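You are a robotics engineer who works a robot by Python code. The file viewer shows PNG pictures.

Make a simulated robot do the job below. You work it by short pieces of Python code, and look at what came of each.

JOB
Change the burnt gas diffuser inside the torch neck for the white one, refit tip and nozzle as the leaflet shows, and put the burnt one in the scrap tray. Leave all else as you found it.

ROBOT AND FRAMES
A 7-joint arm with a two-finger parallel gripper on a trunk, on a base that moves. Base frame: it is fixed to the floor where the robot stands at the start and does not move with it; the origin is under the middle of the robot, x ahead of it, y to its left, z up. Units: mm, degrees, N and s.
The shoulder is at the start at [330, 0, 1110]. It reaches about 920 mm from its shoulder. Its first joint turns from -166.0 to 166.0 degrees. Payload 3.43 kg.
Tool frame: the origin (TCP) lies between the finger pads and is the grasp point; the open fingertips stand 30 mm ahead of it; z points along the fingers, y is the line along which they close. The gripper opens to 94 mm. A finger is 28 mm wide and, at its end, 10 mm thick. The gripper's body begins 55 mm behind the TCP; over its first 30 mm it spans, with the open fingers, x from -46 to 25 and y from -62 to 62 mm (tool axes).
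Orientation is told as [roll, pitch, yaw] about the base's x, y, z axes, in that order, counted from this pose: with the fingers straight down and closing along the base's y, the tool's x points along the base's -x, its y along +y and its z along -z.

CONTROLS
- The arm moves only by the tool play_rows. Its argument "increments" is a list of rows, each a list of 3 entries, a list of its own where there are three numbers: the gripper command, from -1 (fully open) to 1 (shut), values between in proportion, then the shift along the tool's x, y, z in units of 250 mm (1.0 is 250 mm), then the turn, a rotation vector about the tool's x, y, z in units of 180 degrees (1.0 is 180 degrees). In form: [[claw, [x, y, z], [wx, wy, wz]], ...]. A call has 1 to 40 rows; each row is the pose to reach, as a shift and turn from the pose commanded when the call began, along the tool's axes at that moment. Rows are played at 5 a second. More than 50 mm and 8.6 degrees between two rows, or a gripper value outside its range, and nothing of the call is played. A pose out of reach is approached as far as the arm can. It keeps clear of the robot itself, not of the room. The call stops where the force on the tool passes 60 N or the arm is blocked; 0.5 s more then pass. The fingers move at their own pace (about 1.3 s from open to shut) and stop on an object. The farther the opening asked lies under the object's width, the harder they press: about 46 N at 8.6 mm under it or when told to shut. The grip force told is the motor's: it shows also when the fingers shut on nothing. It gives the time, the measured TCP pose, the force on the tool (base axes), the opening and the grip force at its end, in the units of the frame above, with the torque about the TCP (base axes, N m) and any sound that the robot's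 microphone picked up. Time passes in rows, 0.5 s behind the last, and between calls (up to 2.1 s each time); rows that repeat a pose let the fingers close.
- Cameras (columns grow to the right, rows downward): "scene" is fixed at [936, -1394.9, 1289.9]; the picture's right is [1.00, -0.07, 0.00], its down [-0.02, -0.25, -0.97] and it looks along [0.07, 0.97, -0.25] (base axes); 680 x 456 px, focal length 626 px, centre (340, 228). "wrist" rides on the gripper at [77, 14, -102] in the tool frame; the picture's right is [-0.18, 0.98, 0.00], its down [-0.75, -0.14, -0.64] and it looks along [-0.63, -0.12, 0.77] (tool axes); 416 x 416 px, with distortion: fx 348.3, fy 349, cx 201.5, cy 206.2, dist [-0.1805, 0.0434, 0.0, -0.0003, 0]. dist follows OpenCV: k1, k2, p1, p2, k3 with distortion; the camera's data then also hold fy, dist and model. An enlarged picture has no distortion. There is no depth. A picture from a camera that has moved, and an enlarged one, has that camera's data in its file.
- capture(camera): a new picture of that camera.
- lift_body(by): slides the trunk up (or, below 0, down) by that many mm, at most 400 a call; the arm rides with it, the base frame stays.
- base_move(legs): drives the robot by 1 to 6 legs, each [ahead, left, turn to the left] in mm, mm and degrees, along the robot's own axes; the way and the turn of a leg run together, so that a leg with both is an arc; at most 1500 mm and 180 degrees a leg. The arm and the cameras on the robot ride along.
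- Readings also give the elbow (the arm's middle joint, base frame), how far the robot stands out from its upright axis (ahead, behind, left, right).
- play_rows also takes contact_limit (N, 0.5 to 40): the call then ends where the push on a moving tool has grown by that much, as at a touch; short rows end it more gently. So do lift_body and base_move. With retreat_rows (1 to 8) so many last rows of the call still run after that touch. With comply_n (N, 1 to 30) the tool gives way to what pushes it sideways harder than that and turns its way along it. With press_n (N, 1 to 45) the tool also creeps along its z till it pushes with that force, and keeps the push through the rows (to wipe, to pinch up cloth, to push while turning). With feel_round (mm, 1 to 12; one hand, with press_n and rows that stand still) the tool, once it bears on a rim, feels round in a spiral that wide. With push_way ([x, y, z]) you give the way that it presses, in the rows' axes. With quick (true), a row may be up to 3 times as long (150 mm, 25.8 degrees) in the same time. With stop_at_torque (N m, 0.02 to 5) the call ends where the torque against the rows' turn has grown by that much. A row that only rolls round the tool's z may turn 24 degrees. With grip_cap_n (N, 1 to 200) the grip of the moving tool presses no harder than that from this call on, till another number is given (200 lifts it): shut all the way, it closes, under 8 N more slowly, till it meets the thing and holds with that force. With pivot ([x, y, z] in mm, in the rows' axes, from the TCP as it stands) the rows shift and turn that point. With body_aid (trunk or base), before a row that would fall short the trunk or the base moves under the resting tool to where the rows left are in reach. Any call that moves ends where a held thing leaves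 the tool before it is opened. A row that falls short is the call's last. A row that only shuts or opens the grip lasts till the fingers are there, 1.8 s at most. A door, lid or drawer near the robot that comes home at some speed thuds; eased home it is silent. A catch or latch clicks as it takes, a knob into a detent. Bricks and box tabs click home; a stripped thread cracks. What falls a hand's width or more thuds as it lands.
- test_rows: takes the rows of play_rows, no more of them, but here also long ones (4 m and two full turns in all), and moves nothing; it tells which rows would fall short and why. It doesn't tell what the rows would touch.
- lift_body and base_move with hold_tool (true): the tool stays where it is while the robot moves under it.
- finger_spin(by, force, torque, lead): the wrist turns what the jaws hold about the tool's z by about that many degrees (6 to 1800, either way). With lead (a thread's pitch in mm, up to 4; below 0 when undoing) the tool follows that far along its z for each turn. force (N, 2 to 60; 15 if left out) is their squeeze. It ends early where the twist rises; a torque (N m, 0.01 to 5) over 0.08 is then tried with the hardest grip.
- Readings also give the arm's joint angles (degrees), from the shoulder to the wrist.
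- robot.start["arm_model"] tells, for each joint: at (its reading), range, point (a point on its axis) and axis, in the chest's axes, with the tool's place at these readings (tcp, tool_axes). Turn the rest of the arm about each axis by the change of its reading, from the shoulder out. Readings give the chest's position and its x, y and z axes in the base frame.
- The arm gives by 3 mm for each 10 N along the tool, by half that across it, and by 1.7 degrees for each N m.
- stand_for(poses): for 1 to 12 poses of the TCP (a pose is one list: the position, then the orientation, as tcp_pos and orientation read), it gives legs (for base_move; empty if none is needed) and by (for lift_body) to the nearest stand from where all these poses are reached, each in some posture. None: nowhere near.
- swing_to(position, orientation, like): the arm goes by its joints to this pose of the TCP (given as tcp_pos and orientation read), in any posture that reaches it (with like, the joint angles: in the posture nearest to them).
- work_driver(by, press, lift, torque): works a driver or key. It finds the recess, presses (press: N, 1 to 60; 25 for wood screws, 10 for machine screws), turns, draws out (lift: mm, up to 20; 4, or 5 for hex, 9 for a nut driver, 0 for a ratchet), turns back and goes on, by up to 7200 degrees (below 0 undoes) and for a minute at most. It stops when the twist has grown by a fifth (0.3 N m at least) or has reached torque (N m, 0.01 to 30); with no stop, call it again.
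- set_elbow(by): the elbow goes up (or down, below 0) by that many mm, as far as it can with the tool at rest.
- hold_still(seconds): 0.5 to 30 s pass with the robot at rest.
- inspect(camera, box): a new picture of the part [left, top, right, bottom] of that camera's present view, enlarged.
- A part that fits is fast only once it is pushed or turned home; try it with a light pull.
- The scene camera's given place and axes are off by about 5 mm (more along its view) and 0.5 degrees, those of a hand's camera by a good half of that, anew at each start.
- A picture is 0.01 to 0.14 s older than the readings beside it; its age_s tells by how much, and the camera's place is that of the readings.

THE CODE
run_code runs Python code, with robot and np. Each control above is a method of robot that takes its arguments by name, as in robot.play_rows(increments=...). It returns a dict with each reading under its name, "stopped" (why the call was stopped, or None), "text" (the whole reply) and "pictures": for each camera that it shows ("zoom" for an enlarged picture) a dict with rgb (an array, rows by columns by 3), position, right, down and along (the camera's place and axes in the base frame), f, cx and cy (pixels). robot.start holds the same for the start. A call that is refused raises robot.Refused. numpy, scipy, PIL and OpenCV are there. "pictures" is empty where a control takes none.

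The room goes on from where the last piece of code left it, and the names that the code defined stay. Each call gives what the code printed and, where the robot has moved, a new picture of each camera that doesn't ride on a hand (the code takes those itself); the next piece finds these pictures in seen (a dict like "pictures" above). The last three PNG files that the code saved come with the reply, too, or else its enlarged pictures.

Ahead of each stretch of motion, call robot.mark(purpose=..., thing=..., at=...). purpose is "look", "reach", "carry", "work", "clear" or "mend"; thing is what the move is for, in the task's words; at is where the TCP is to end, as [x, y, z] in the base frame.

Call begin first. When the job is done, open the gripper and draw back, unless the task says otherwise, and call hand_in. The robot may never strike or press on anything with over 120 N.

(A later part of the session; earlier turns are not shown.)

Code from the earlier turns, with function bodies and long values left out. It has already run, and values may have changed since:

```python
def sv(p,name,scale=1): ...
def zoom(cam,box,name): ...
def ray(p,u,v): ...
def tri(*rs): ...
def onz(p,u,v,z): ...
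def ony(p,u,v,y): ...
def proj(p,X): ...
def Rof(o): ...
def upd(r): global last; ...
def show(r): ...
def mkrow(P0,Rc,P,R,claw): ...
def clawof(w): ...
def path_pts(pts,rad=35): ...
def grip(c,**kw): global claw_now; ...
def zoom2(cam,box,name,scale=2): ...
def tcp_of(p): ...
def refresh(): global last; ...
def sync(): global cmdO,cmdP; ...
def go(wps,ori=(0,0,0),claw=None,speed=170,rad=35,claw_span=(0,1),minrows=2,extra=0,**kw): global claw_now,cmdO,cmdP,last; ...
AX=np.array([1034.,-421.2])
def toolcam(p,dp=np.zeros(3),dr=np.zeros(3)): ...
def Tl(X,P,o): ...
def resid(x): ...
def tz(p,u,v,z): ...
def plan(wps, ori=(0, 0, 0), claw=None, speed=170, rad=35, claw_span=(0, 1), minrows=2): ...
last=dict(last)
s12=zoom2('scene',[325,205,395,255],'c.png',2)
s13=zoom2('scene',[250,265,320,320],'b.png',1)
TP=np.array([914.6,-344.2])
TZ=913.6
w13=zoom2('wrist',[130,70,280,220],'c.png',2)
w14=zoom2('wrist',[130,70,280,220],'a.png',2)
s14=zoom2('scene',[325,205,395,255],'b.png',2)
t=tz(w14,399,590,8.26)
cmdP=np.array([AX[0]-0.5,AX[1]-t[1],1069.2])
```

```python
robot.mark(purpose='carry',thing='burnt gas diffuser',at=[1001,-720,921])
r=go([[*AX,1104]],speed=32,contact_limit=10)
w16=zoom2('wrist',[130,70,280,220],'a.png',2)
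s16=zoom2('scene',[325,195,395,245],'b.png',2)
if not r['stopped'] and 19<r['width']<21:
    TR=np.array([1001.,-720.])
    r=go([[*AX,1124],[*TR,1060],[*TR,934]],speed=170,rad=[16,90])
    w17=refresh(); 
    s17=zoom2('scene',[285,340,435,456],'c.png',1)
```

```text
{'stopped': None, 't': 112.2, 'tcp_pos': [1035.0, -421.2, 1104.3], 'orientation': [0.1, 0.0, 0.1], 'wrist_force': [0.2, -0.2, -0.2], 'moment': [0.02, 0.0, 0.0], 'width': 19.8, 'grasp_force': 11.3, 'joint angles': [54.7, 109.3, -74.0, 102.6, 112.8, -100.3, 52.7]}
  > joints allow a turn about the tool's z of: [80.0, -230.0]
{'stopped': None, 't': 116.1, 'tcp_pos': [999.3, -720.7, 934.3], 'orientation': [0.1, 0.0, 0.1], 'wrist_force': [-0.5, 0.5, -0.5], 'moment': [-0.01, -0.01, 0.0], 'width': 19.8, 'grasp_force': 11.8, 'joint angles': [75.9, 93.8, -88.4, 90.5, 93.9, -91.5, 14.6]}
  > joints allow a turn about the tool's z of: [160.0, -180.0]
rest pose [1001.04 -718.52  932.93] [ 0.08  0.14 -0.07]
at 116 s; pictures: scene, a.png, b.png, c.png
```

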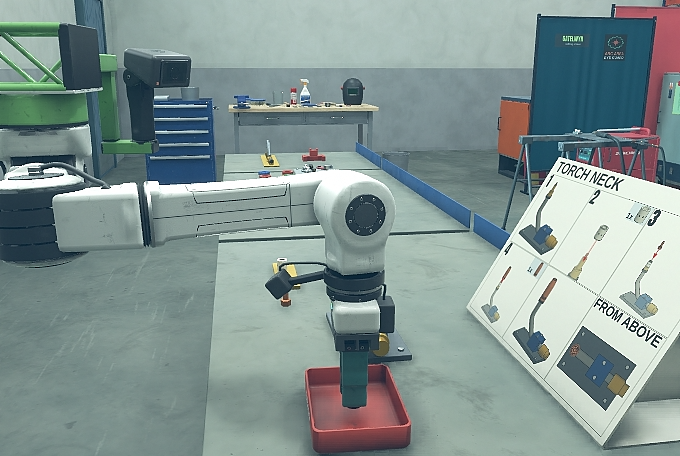

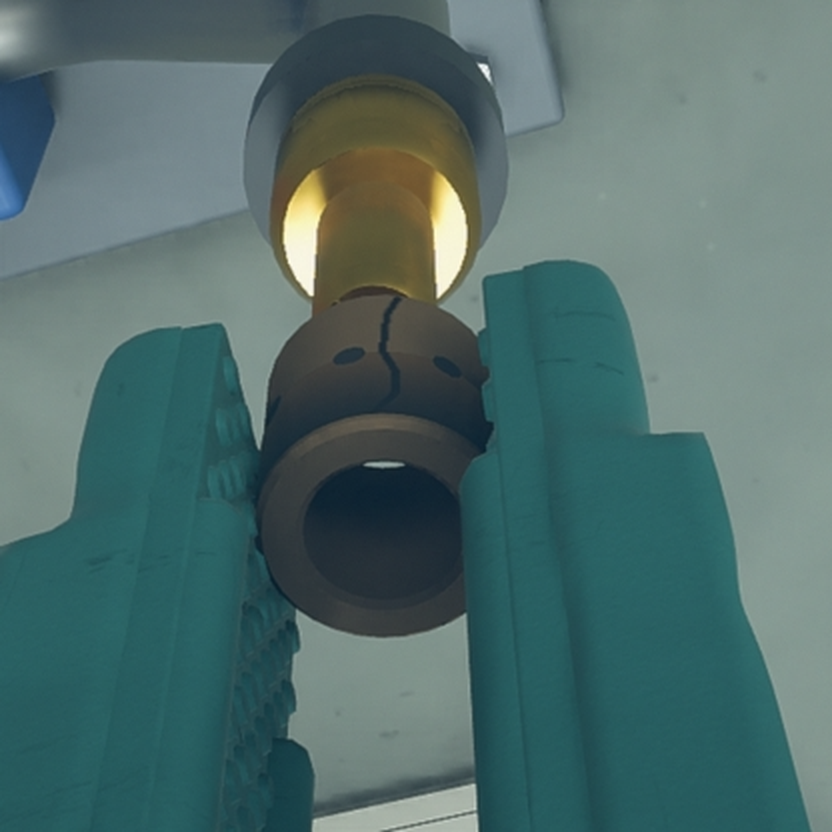

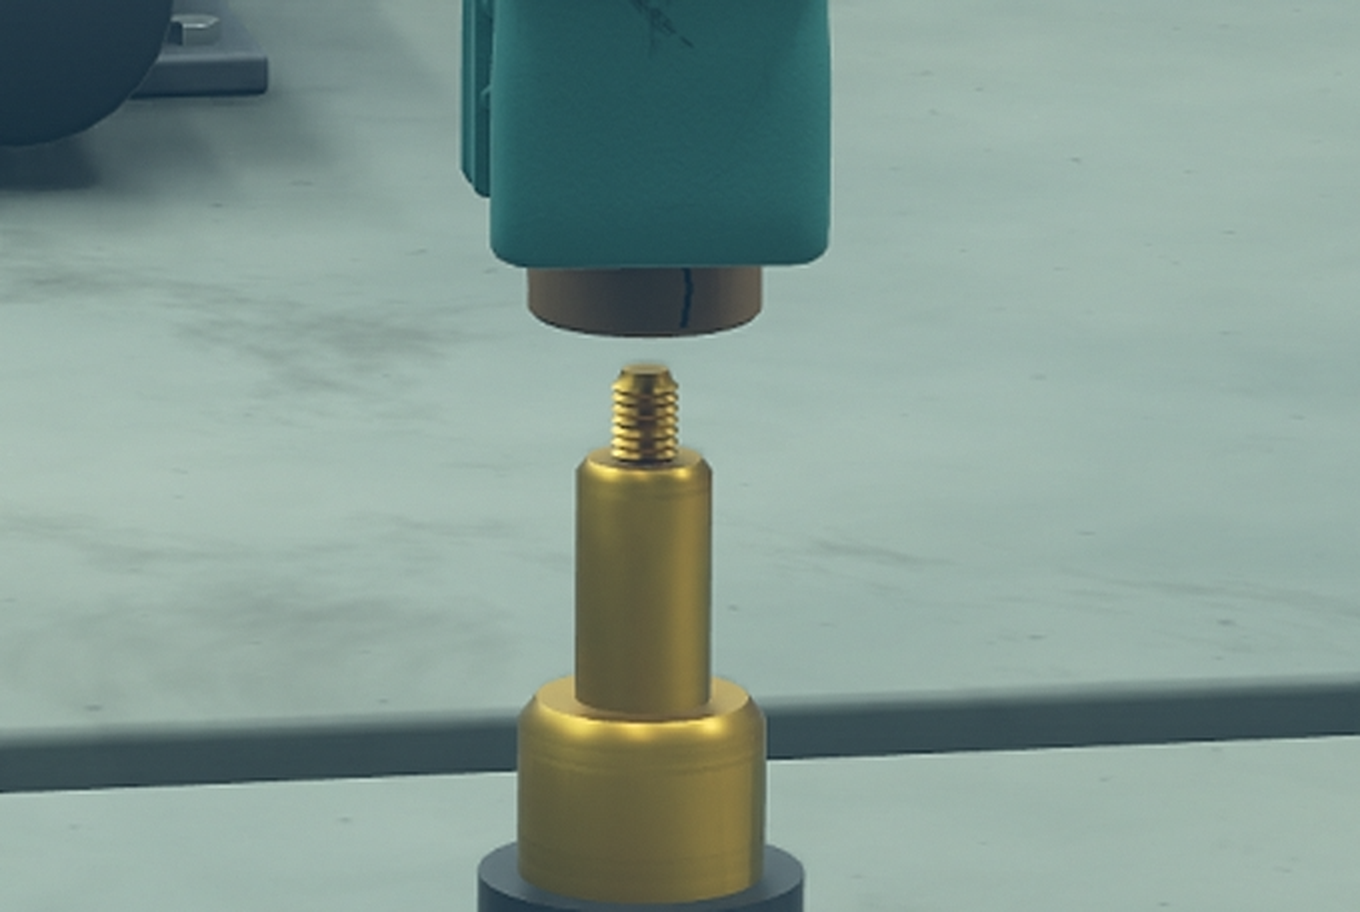

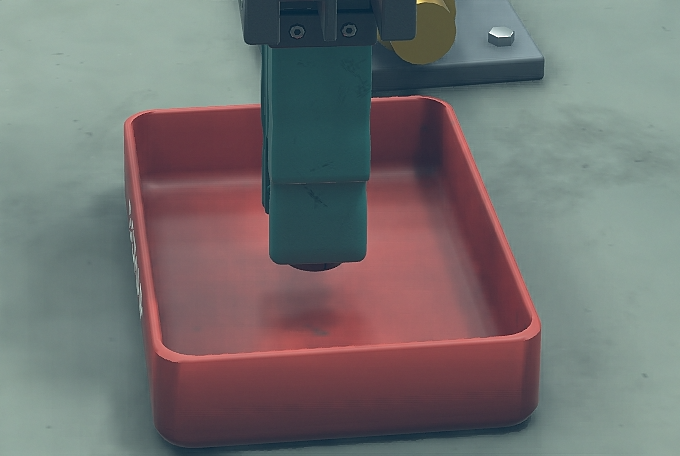

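```python
r=go([[*TR,914]],speed=13,contact_limit=3)
refresh()
if r['stopped']:
    cmdP=np.array([*TR,(r['tcp_pos'][2]+last['tcp_pos'][2])/2])
    robot.mark(purpose='clear',thing='burnt gas diffuser',at=[1001,-720,970])
    r=grip(clawof(38))
    WD=np.array([904.,-170.])
    robot.mark(purpose='reach',thing='white gas diffuser',at=[904,-170,926])
    r=go([[*TR,1005],[905,-500,1005],[*WD,1000],[*WD,950]],speed=185,rad=[50,120,40])
    refresh()
    w18=zoom2('wrist',[130,70,280,220],'a.png',2)
    s18=zoom2('scene',[250,235,320,290],'b.png',2)
    s19=zoom2('scene',[285,340,435,456],'c.png',1)
```

```text
{'stopped': "stopped in row 8: the force on the tool changed by as much as was asked; the commanded pose now lies on the row's line, as far along as the tool got", 't': 118.1, 'tcp_pos': [1000.9, -720.9, 922.0], 'orientation': [0.1, 0.0, 0.1], 'wrist_force': [-0.8, 0.2, 1.5], 'moment': [0.01, -0.03, -0.02], 'width': 19.8, 'grasp_force': 11.8, 'joint angles': [75.9, 92.6, -89.0, 90.5, 92.8, -91.0, 14.6]}
  > joints allow a turn about the tool's z of: [160.0, -180.0]
  > stopped in row 8: the force on the tool changed by as much as was asked; the commanded pose now lies on the row's line, as far along as the tool got
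rest pose [1001.01 -719.37  921.1 ] [ 0.07  0.16 -0.02]
{'stopped': None, 't': 119.1, 'tcp_pos': [1001.0, -721.0, 921.5], 'orientation': [0.1, 0.1, 0.1], 'wrist_force': [-0.6, 0.5, 0.5], 'moment': [-0.01, 0.02, 0.0], 'width': 37.8, 'grasp_force': 0.0, 'joint angles': [75.9, 92.6, -89.0, 90.5, 92.7, -91.0, 14.5]}
{'stopped': None, 't': 124.2, 'tcp_pos': [904.1, -169.4, 952.6], 'orientation': [-0.1, -0.3, 0.0], 'wrist_force': [-0.5, -0.3, -0.7], 'moment': [0.0, 0.0, -0.02], 'width': 37.8, 'grasp_force': 0.0, 'joint angles': [31.1, 102.8, -87.6, 131.4, 100.9, -83.5, 99.9]}
  > joints allow a turn about the tool's z of: [70.0, -270.0]
rest pose [ 903.51 -168.75  949.51] [-0.16 -0.18  0.  ]
at 124 s; pictures: scene, a.png, b.png, c.png
```

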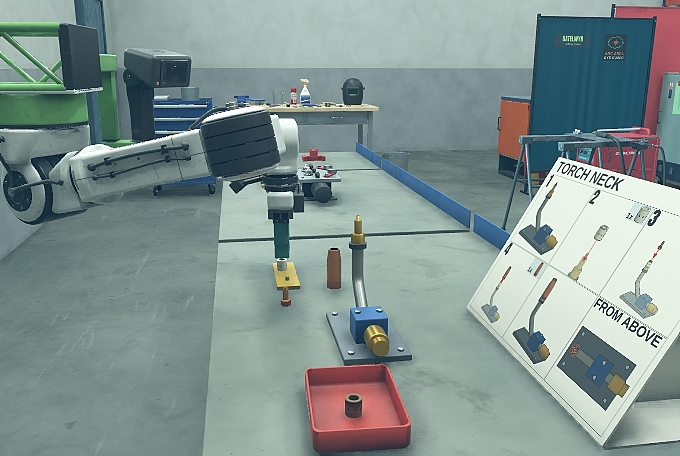

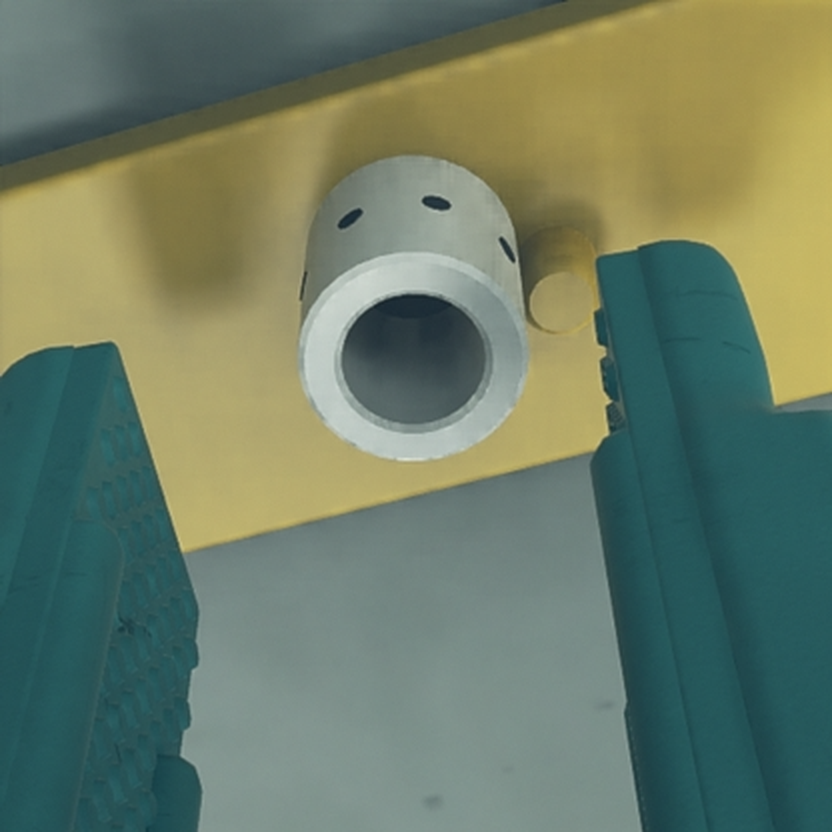

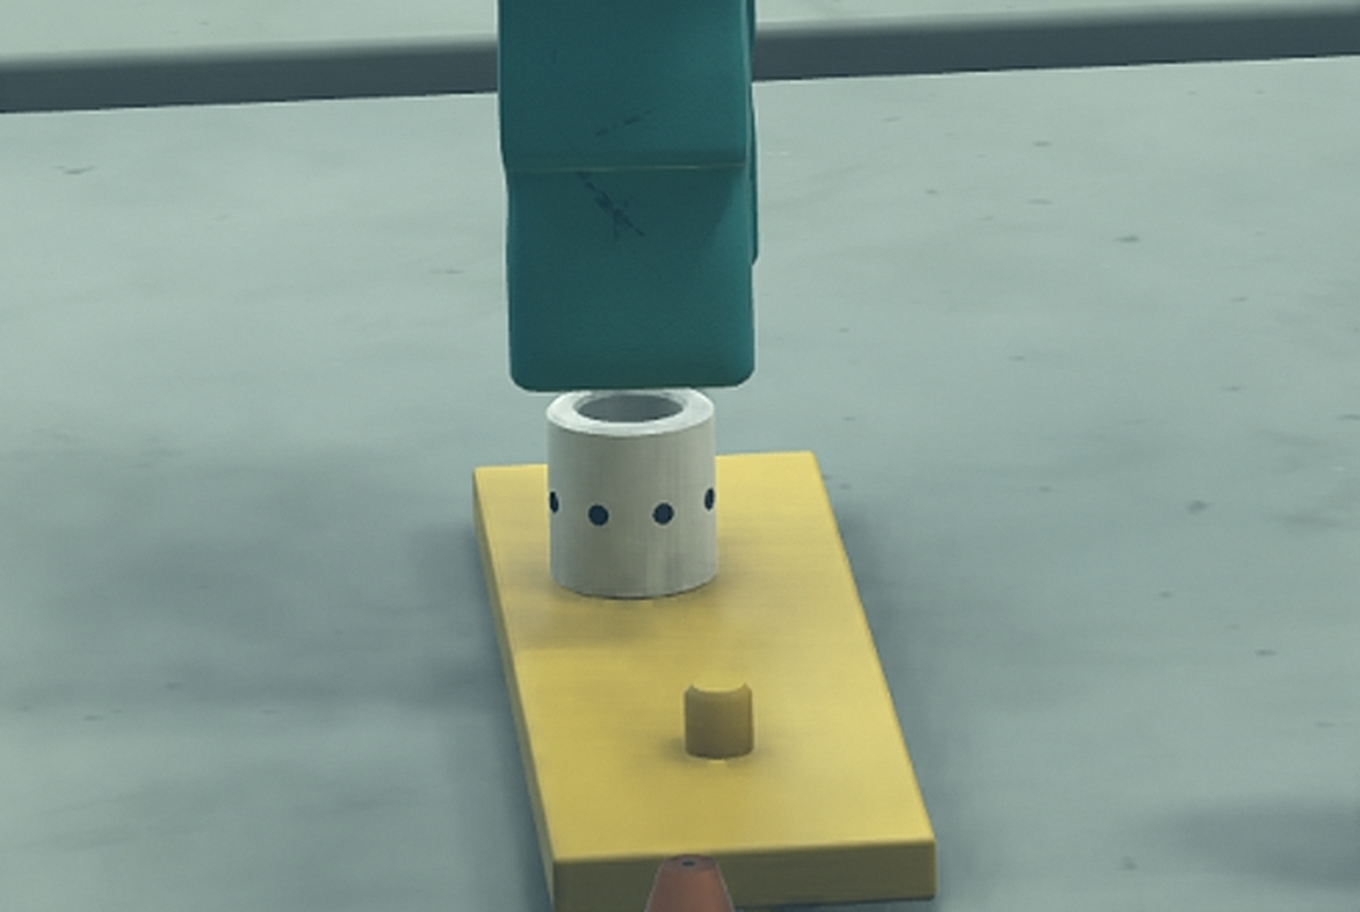

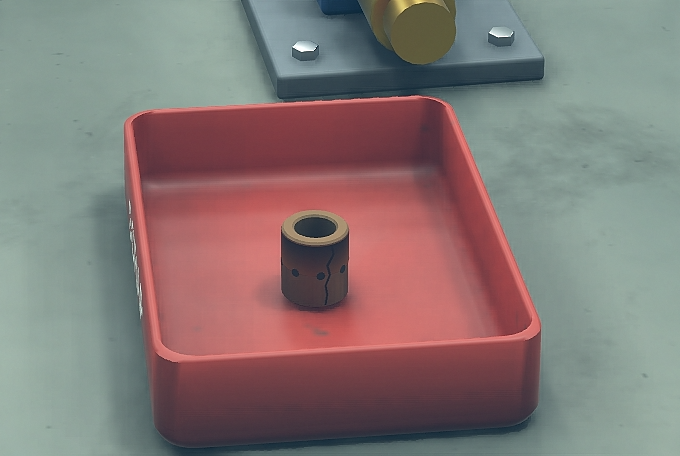

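```python
def rel(p,near_uv,w,Ytcp,obj_uv,Yobj):
    a=ony(p,near_uv[0]/2,near_uv[1]/2,Ytcp-w/2-5); b=ony(p,obj_uv[0]/2,obj_uv[1]/2,Yobj); return a,b,a-b
print('ref burnt',rel(s14,(667,501),36.2,-422.4,(645,279),-421.2))
a,b,d=rel(s18,(632,390),37.8,-169.5,(630.5,408),-167.5); print(a,b,d)
zt=d[2]+30
print('top',zt,tz(w18,414,359,zt),'peg top',tz(w18,560,302,zt+13), 'bottom front',tz(w18,412,155,zt+21))
print('burnt ref',tz(w16,385,529,16.8),tz(w16,385,295,37.6))
print('peg height',ony(s18,719/2,683/2,-233)-ony(s18,719/2,749/2,-233),'diff height',ony(s18,630/2,408/2,-167.5)-ony(s18,634/2,573/2,-167.5))
```

```text
ref burnt (array([1030.39, -445.5 , 1037.79]), array([1030.7 , -421.2 , 1051.61]), array([ -0.31, -24.3 , -13.81]))
[ 901.07 -193.4   919.78] [ 900.08 -167.5   909.49] [  0.99 -25.9   10.29]
top 40.28974100291225 [ 1.61  2.96 40.29] peg top [-1.92 16.28 53.29] bottom front [11.29  4.74 61.29]
burnt ref [-0.26  0.07 16.8 ] [ 9.3   1.86 37.6 ]
peg height [0.17 0.   8.17] diff height [-0.    0.   21.33]
at 124 s; pictures: none, as the robot has not moved
```

```python
WD=cmdP[:2]+[-1.0,2.85]; WZ=cmdP[2]-21.7
robot.mark(purpose='reach',thing='white gas diffuser',at=[float(WD[0]),float(WD[1]),float(WZ)])
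r=go([[*WD,WZ+12],[*WD,WZ]],claw=clawof(30),speed=35,rad=6)
w19=zoom2('wrist',[130,70,280,220],'a.png',2)
s19=zoom2('scene',[250,235,320,290],'b.png',2)
```

```text
{'stopped': None, 't': 125.5, 'tcp_pos': [903.0, -165.2, 929.4], 'orientation': [-0.1, -0.3, 0.0], 'wrist_force': [-0.2, -0.2, -0.4], 'moment': [0.03, -0.01, 0.0], 'width': 31.4, 'grasp_force': 0.1, 'joint angles': [30.4, 100.9, -90.5, 131.9, 97.6, -82.5, 101.0]}
  > joints allow a turn about the tool's z of: [70.0, -270.0]
at 126 s; pictures: scene, a.png, b.png
```

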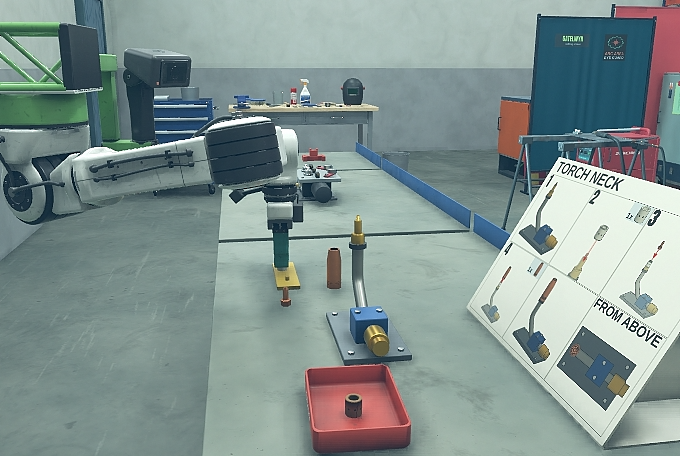

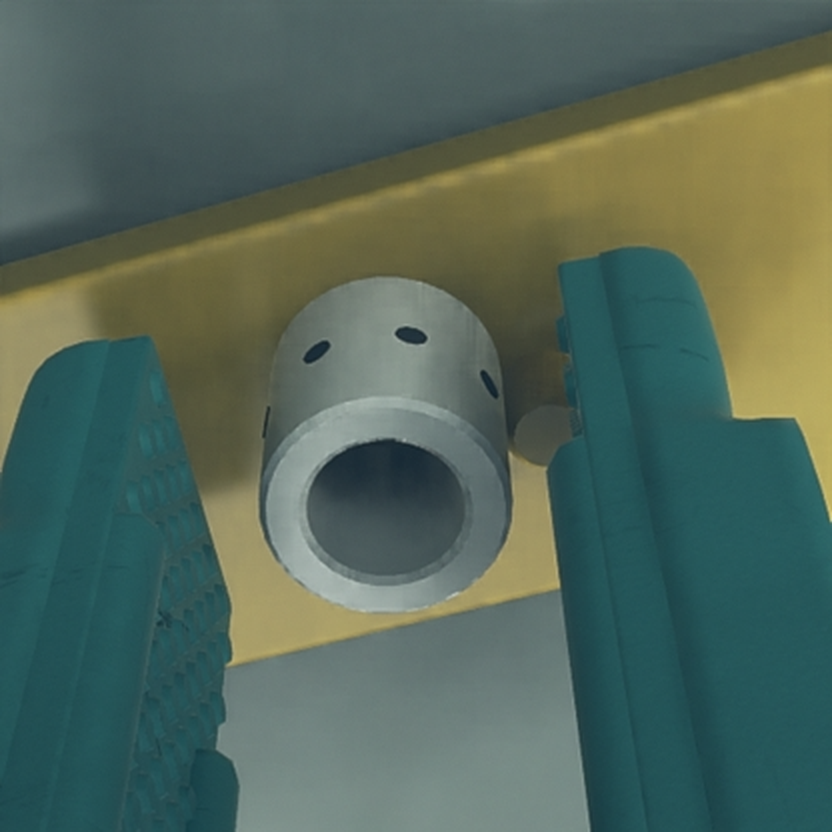

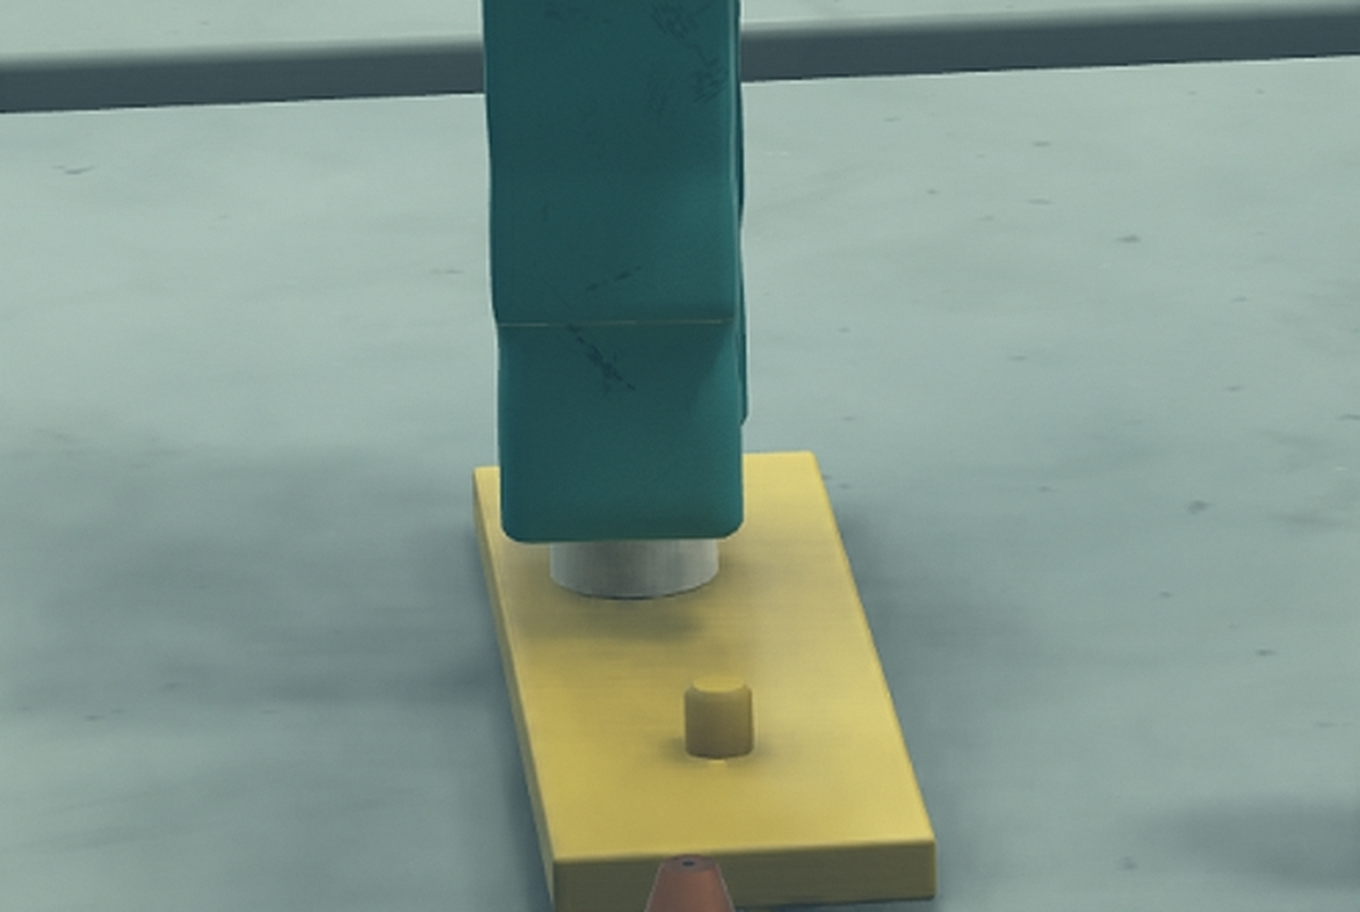

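```python
print(tz(w19,386,507,19.8))
WD=WD+[0.5,0]
r=go([[*WD,WZ]],claw=1,claw_span=(0,0.01),minrows=3,grip_cap_n=20)
w20=zoom2('wrist',[130,70,280,220],'c.png',2)
if 19<r['width']<21:
    robot.mark(purpose='carry',thing='white gas diffuser',at=[1034,-421.2,1072])
    r=go([[*WD,1130],[*AX,1140],[*AX,1106]],speed=160,rad=[140,26])
    refresh()
    w21=zoom2('wrist',[130,70,280,220],'a.png',2)
    s21=zoom2('scene',[325,195,395,245],'b.png',2)
```

```text
[-0.14  0.16 19.8 ]
{'stopped': None, 't': 127.3, 'tcp_pos': [903.2, -165.7, 929.9], 'orientation': [0.0, -0.2, 0.0], 'wrist_force': [-0.3, 0.1, 1.4], 'moment': [0.01, -0.02, 0.0], 'width': 19.6, 'grasp_force': 17.2, 'joint angles': [30.5, 101.5, -90.6, 131.9, 98.0, -82.0, 100.7]}
  > joints allow a turn about the tool's z of: [70.0, -270.0]
{'stopped': None, 't': 131.5, 'tcp_pos': [1033.0, -421.9, 1105.5], 'orientation': [0.0, -0.2, -0.1], 'wrist_force': [0.2, -0.2, -0.1], 'moment': [-0.04, 0.01, -0.02], 'width': 19.6, 'grasp_force': 17.8, 'joint angles': [54.3, 107.3, -71.8, 102.9, 111.2, -102.9, 53.8]}
  > joints allow a turn about the tool's z of: [90.0, -230.0]
rest pose [1033.21 -420.23 1105.63] [-0.06 -0.06 -0.04]
at 132 s; pictures: scene, c.png, a.png, b.png
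```

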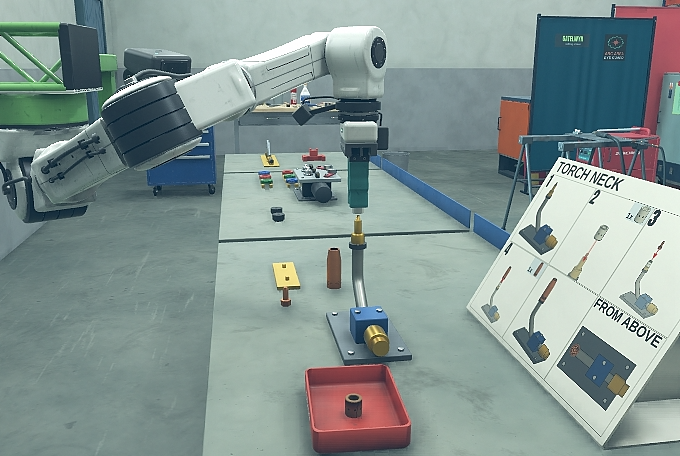

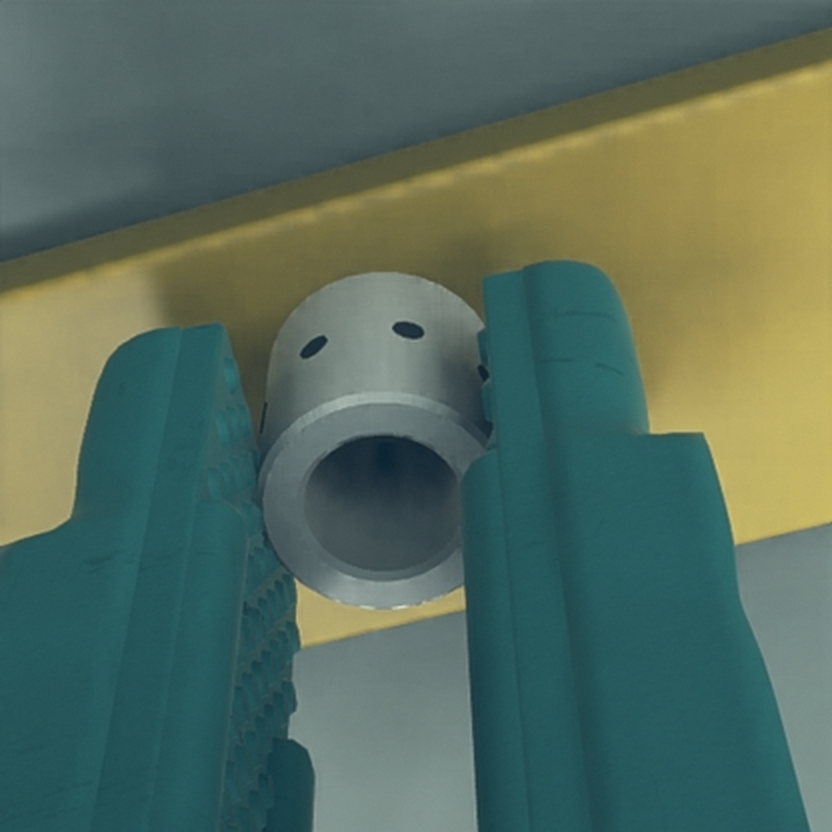

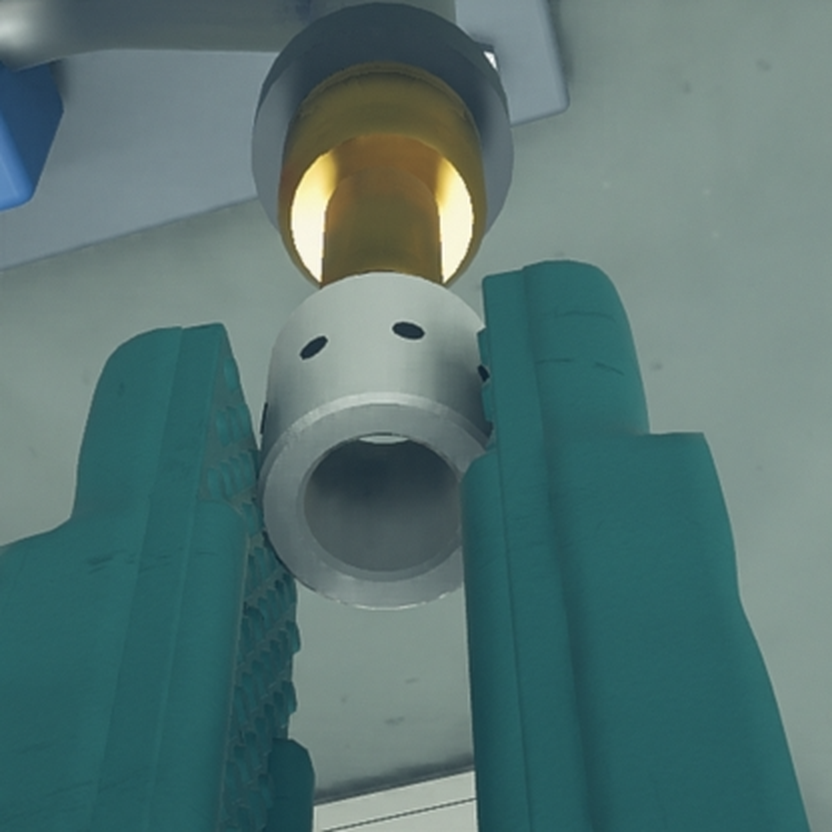

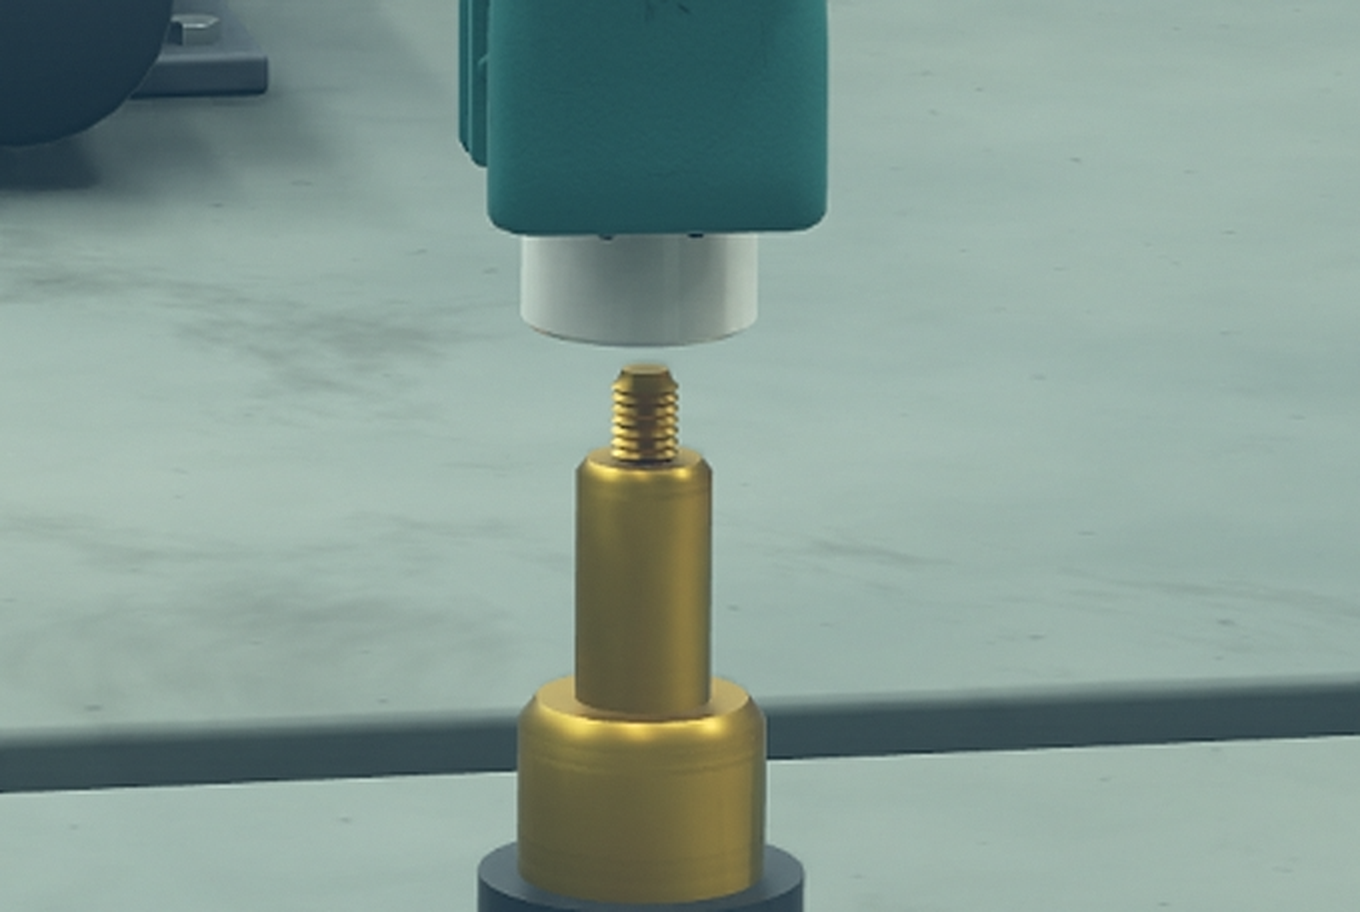

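```python
cmdP=np.array([AX[0]-0.55,AX[1]+0.2,1106.6])
r=go([[*AX,1100],[*AX,1068.5]],speed=16,rad=3,contact_limit=5)
refresh()
w22=zoom2('wrist',[130,70,280,220],'a.png',2)
s22=zoom2('scene',[325,195,395,245],'b.png',2)
```

```text
{'stopped': "stopped in row 16: the force on the tool changed by as much as was asked; the commanded pose now lies on the row's line, as far along as the tool got", 't': 135.2, 'tcp_pos': [1034.7, -421.6, 1073.0], 'orientation': [0.0, -0.3, 0.0], 'wrist_force': [-0.5, -0.4, 1.6], 'moment': [0.0, -0.02, 0.01], 'width': 19.6, 'grasp_force': 17.6, 'joint angles': [54.7, 104.2, -74.0, 105.8, 108.0, -100.8, 54.7]}
  > joints allow a turn about the tool's z of: [120.0, -230.0]
  > stopped in row 16: the force on the tool changed by as much as was asked; the commanded pose now lies on the row's line, as far along as the tool got
rest pose [1033.99 -421.09 1073.03] [-0.1  -0.05 -0.03]
at 135 s; pictures: scene, a.png, b.png
```

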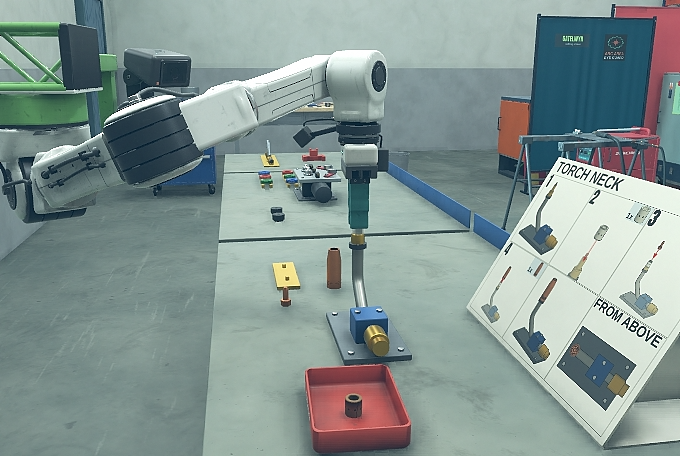

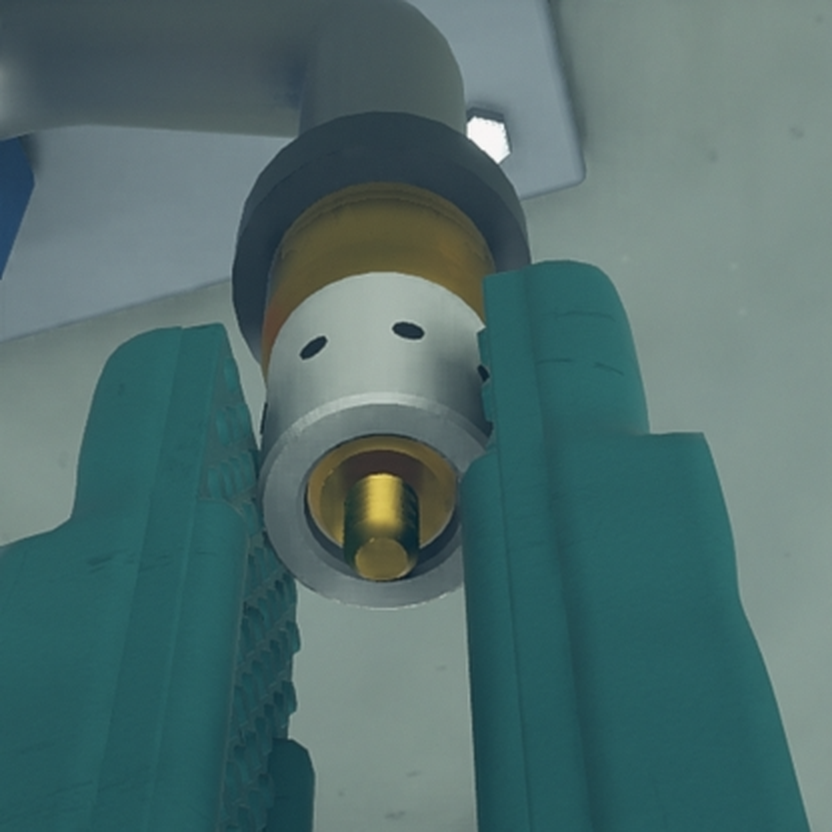

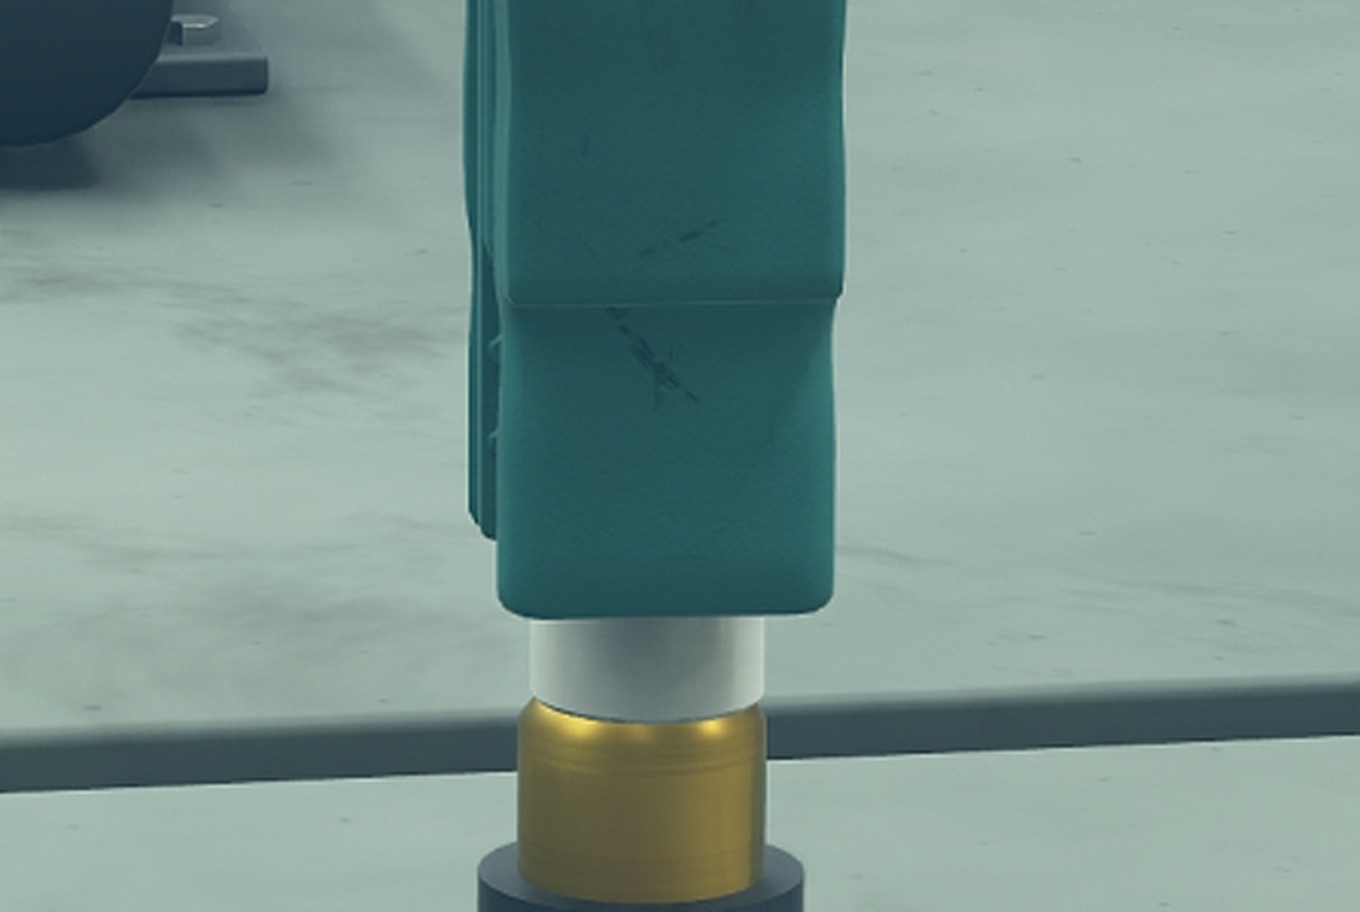

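```python
cmdP=np.array([1034.4,-421.2,1072.8]); cmdO=np.array([0,-0.05,0.])
robot.mark(purpose='clear',thing='white gas diffuser',at=[1034.4,-421.2,1110])
r=grip(clawof(34))
TP=np.array([913.8,-345.1])
robot.mark(purpose='reach',thing='tip',at=[913.8,-345.1,915])
r=go([[*cmdP[:2],1128],[*TP,1120],[*TP,917]],speed=150,rad=[28,110])
refresh()
w23=zoom2('wrist',[130,70,280,220],'a.png',2)
s23=zoom2('scene',[250,265,320,320],'b.png',2)
s24=zoom2('scene',[325,205,395,255],'c.png',2)
```

```text
{'stopped': None, 't': 136.0, 'tcp_pos': [1034.2, -421.6, 1072.5], 'orientation': [0.0, -0.2, 0.0], 'wrist_force': [0.3, -0.4, -0.5], 'moment': [-0.01, -0.02, 0.0], 'width': 34.6, 'grasp_force': 0.0, 'joint angles': [54.8, 104.1, -74.0, 105.9, 108.0, -100.8, 54.8]}
{'stopped': None, 't': 139.5, 'tcp_pos': [913.5, -345.3, 916.0], 'orientation': [0.0, -0.2, 0.0], 'wrist_force': [0.6, 0.2, -0.9], 'moment': [-0.01, -0.02, -0.04], 'width': 34.6, 'grasp_force': 0.0, 'joint angles': [58.8, 95.2, -88.8, 138.7, 94.1, -86.9, 79.9]}
  > joints allow a turn about the tool's z of: [90.0, -250.0]
rest pose [ 912.94 -345.02  915.08] [-0.1  -0.09 -0.06]
at 140 s; pictures: scene, a.png, b.png, c.png
```

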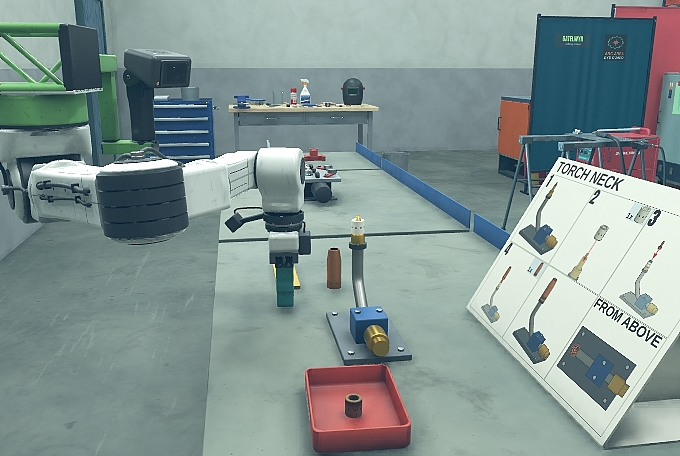

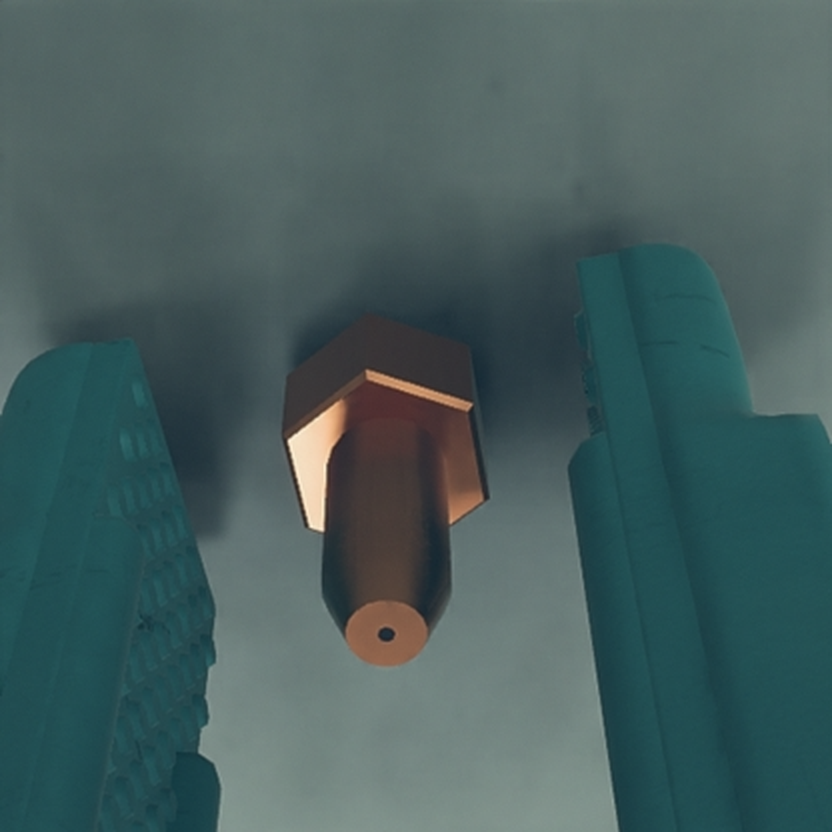

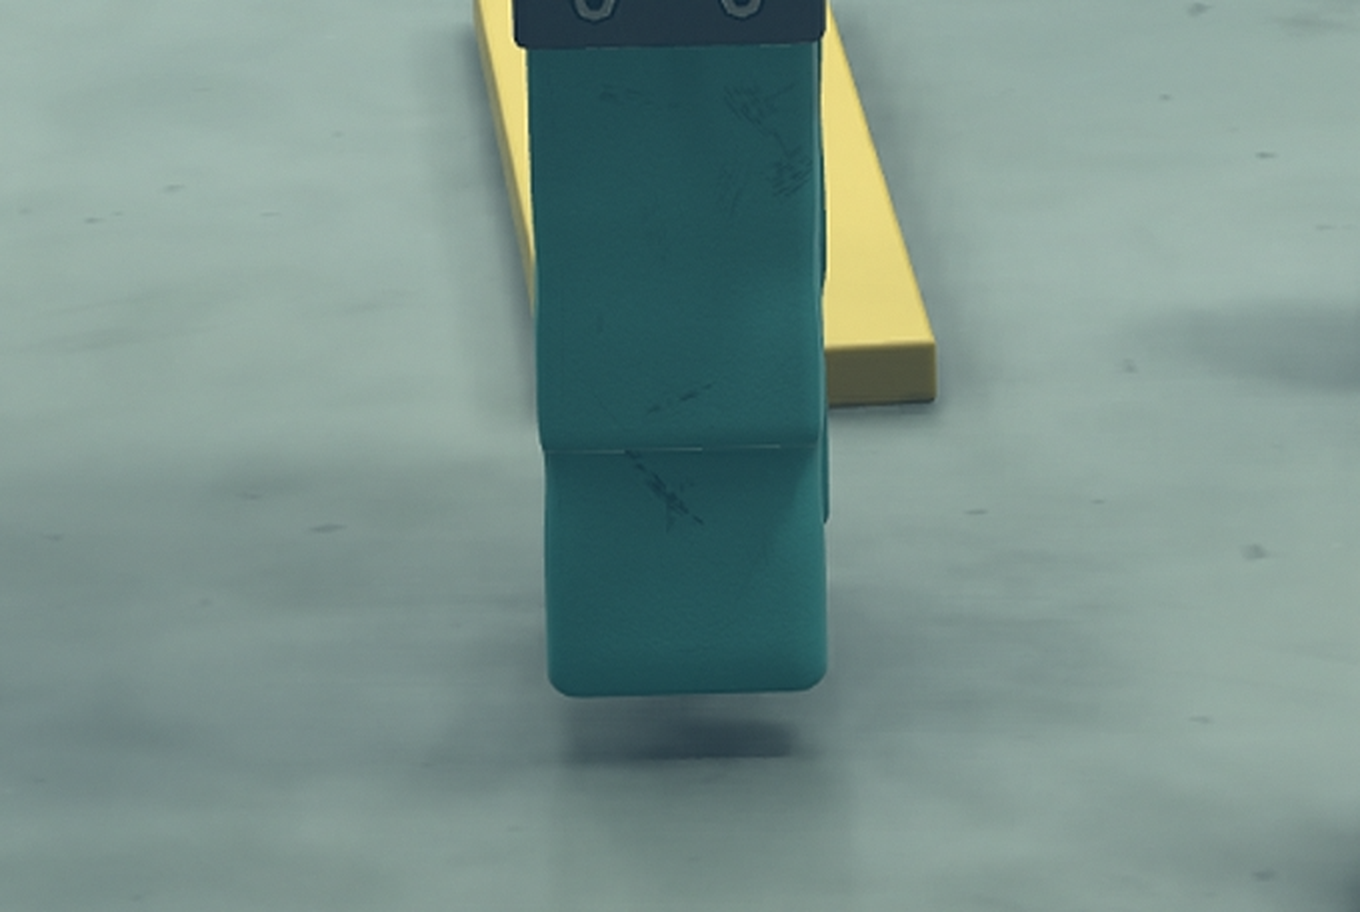

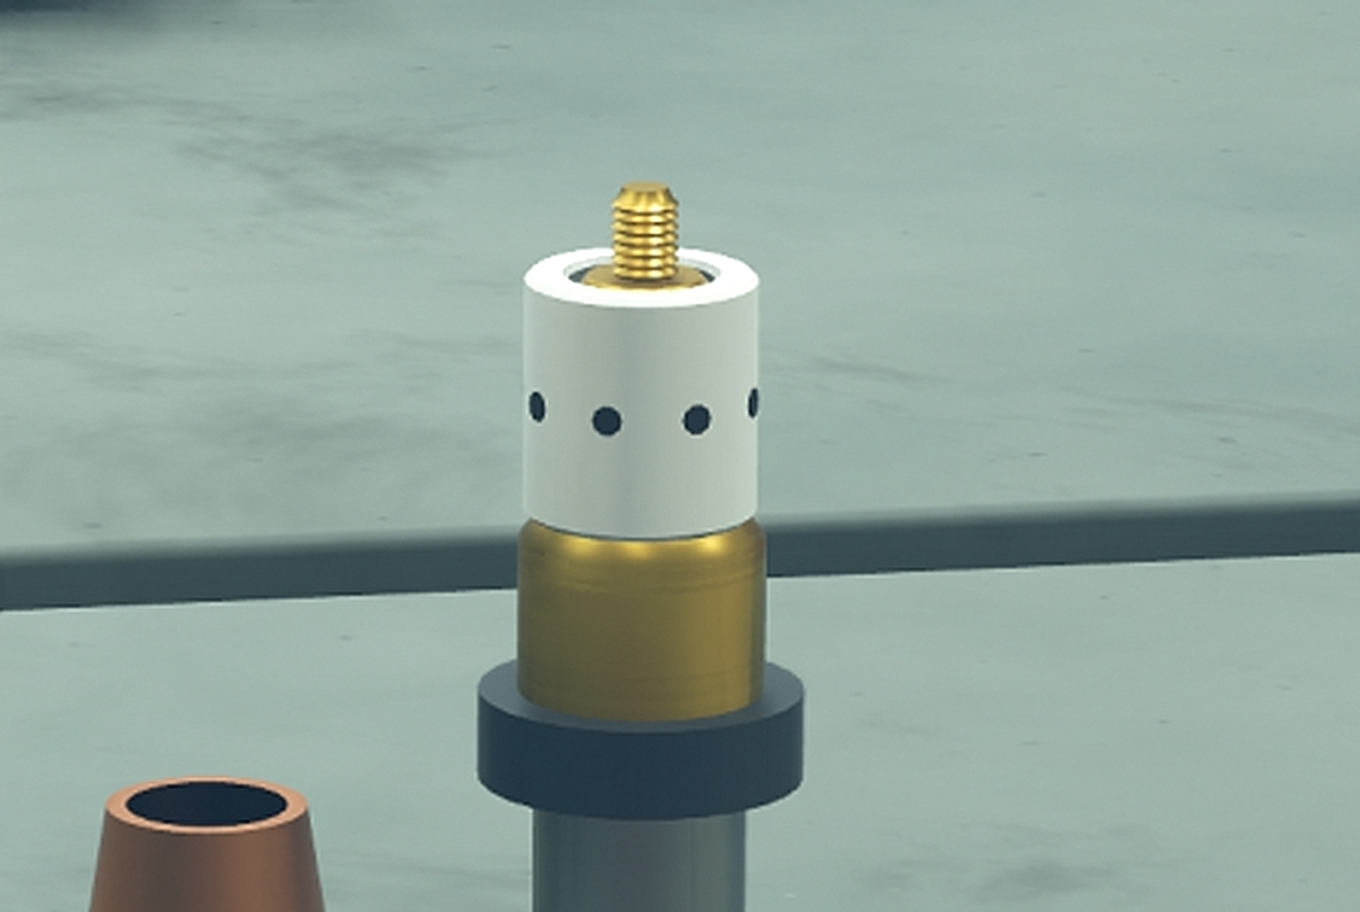

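```python
a=ony(s13,346.5,343,-345.2-7.6-5); b=ony(s23,688/2,694/2,-345.2-17.3-5); print(a,b,b-a)
dz=(b-a)[2]
print('then',tz(w13,383,650,-0.6),'now',tz(w23,386.5,634,-0.6+dz))
print('tip in scene',ony(s18,688/2,862/2,-345.1))
hx=np.array([tz(w23,*uv,22.6+dz) for uv in [(367,371),(473,404),(490,498),(305,527),(285,436)]]);print(hx,(hx[1]+hx[3])/2,(hx[2]+hx[4])/2)
```

```text
[ 910.28 -357.8   882.31] [ 909.98 -367.5   885.24] [-0.3  -9.7   2.93]
then [ 0.84  0.17 -0.6 ] now [0.08 0.27 2.33]
tip in scene [ 910.22 -345.1   913.85]
[[ 8.97  0.37 25.53]
 [ 4.5   8.14 25.53]
 [-4.44  8.13 25.53]
 [-4.36 -7.59 25.53]
 [ 4.46 -7.3  25.53]] [ 0.07  0.28 25.53] [ 0.01  0.42 25.53]
at 140 s; pictures: none, as the robot has not moved
```

```python
r=go([[TP[0],TP[1]+0.25,914.5]],claw=1,claw_span=(0,0.01),minrows=2,grip_cap_n=25)
w24=zoom2('wrist',[130,70,280,220],'c.png',2)
if 14.5<r['width']<16.5:
    robot.mark(purpose='carry',thing='tip',at=[1034,-421.2,1091])
    r=upd(robot.lift_body(by=90)); show(r)
    cmdP=cmdP+[0,0,90]
    r=go([[*cmdP[:2],1125],[*AX,1130],[*AX,1099]],ori=(0,0,180),speed=150,rad=[100,26])
    refresh()
    w25=zoom2('wrist',[130,70,280,220],'a.png',2)
    s25=zoom2('scene',[325,195,395,245],'b.png',2)
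```

```text
{'stopped': None, 't': 140.9, 'tcp_pos': [914.5, -344.9, 914.2], 'orientation': [0.0, -0.2, 0.0], 'wrist_force': [-0.1, 1.1, -0.3], 'moment': [-0.02, 0.02, -0.04], 'width': 15.5, 'grasp_force': 21.2, 'joint angles': [58.7, 95.0, -89.1, 138.6, 93.7, -86.8, 79.8]}
  > joints allow a turn about the tool's z of: [90.0, -250.0]
{'stopped': None, 't': 142.5, 'tcp_pos': [915.1, -346.0, 1003.6], 'orientation': [0.0, -0.2, 0.0], 'wrist_force': [0.0, -1.2, -0.8], 'moment': [0.0, 0.0, 0.01], 'width': 15.2, 'grasp_force': 21.8, 'joint angles': [58.7, 95.2, -89.7, 138.6, 93.5, -86.3, 79.8]}
{'stopped': None, 't': 148.4, 'tcp_pos': [1034.5, -421.4, 1099.0], 'orientation': [-0.1, 0.2, 179.8], 'wrist_force': [-0.4, -0.3, -0.2], 'moment': [0.02, 0.0, 0.01], 'width': 15.2, 'grasp_force': 22.6, 'joint angles': [55.4, 97.7, -78.2, 110.2, 101.2, -98.1, -123.5]}
  > joints allow a turn about the tool's z of: [230.0, -50.0]
rest pose [1035.23 -420.32 1098.35] [ -0.1    0.31 179.67]
at 148 s; pictures: scene, c.png, a.png, b.png
```

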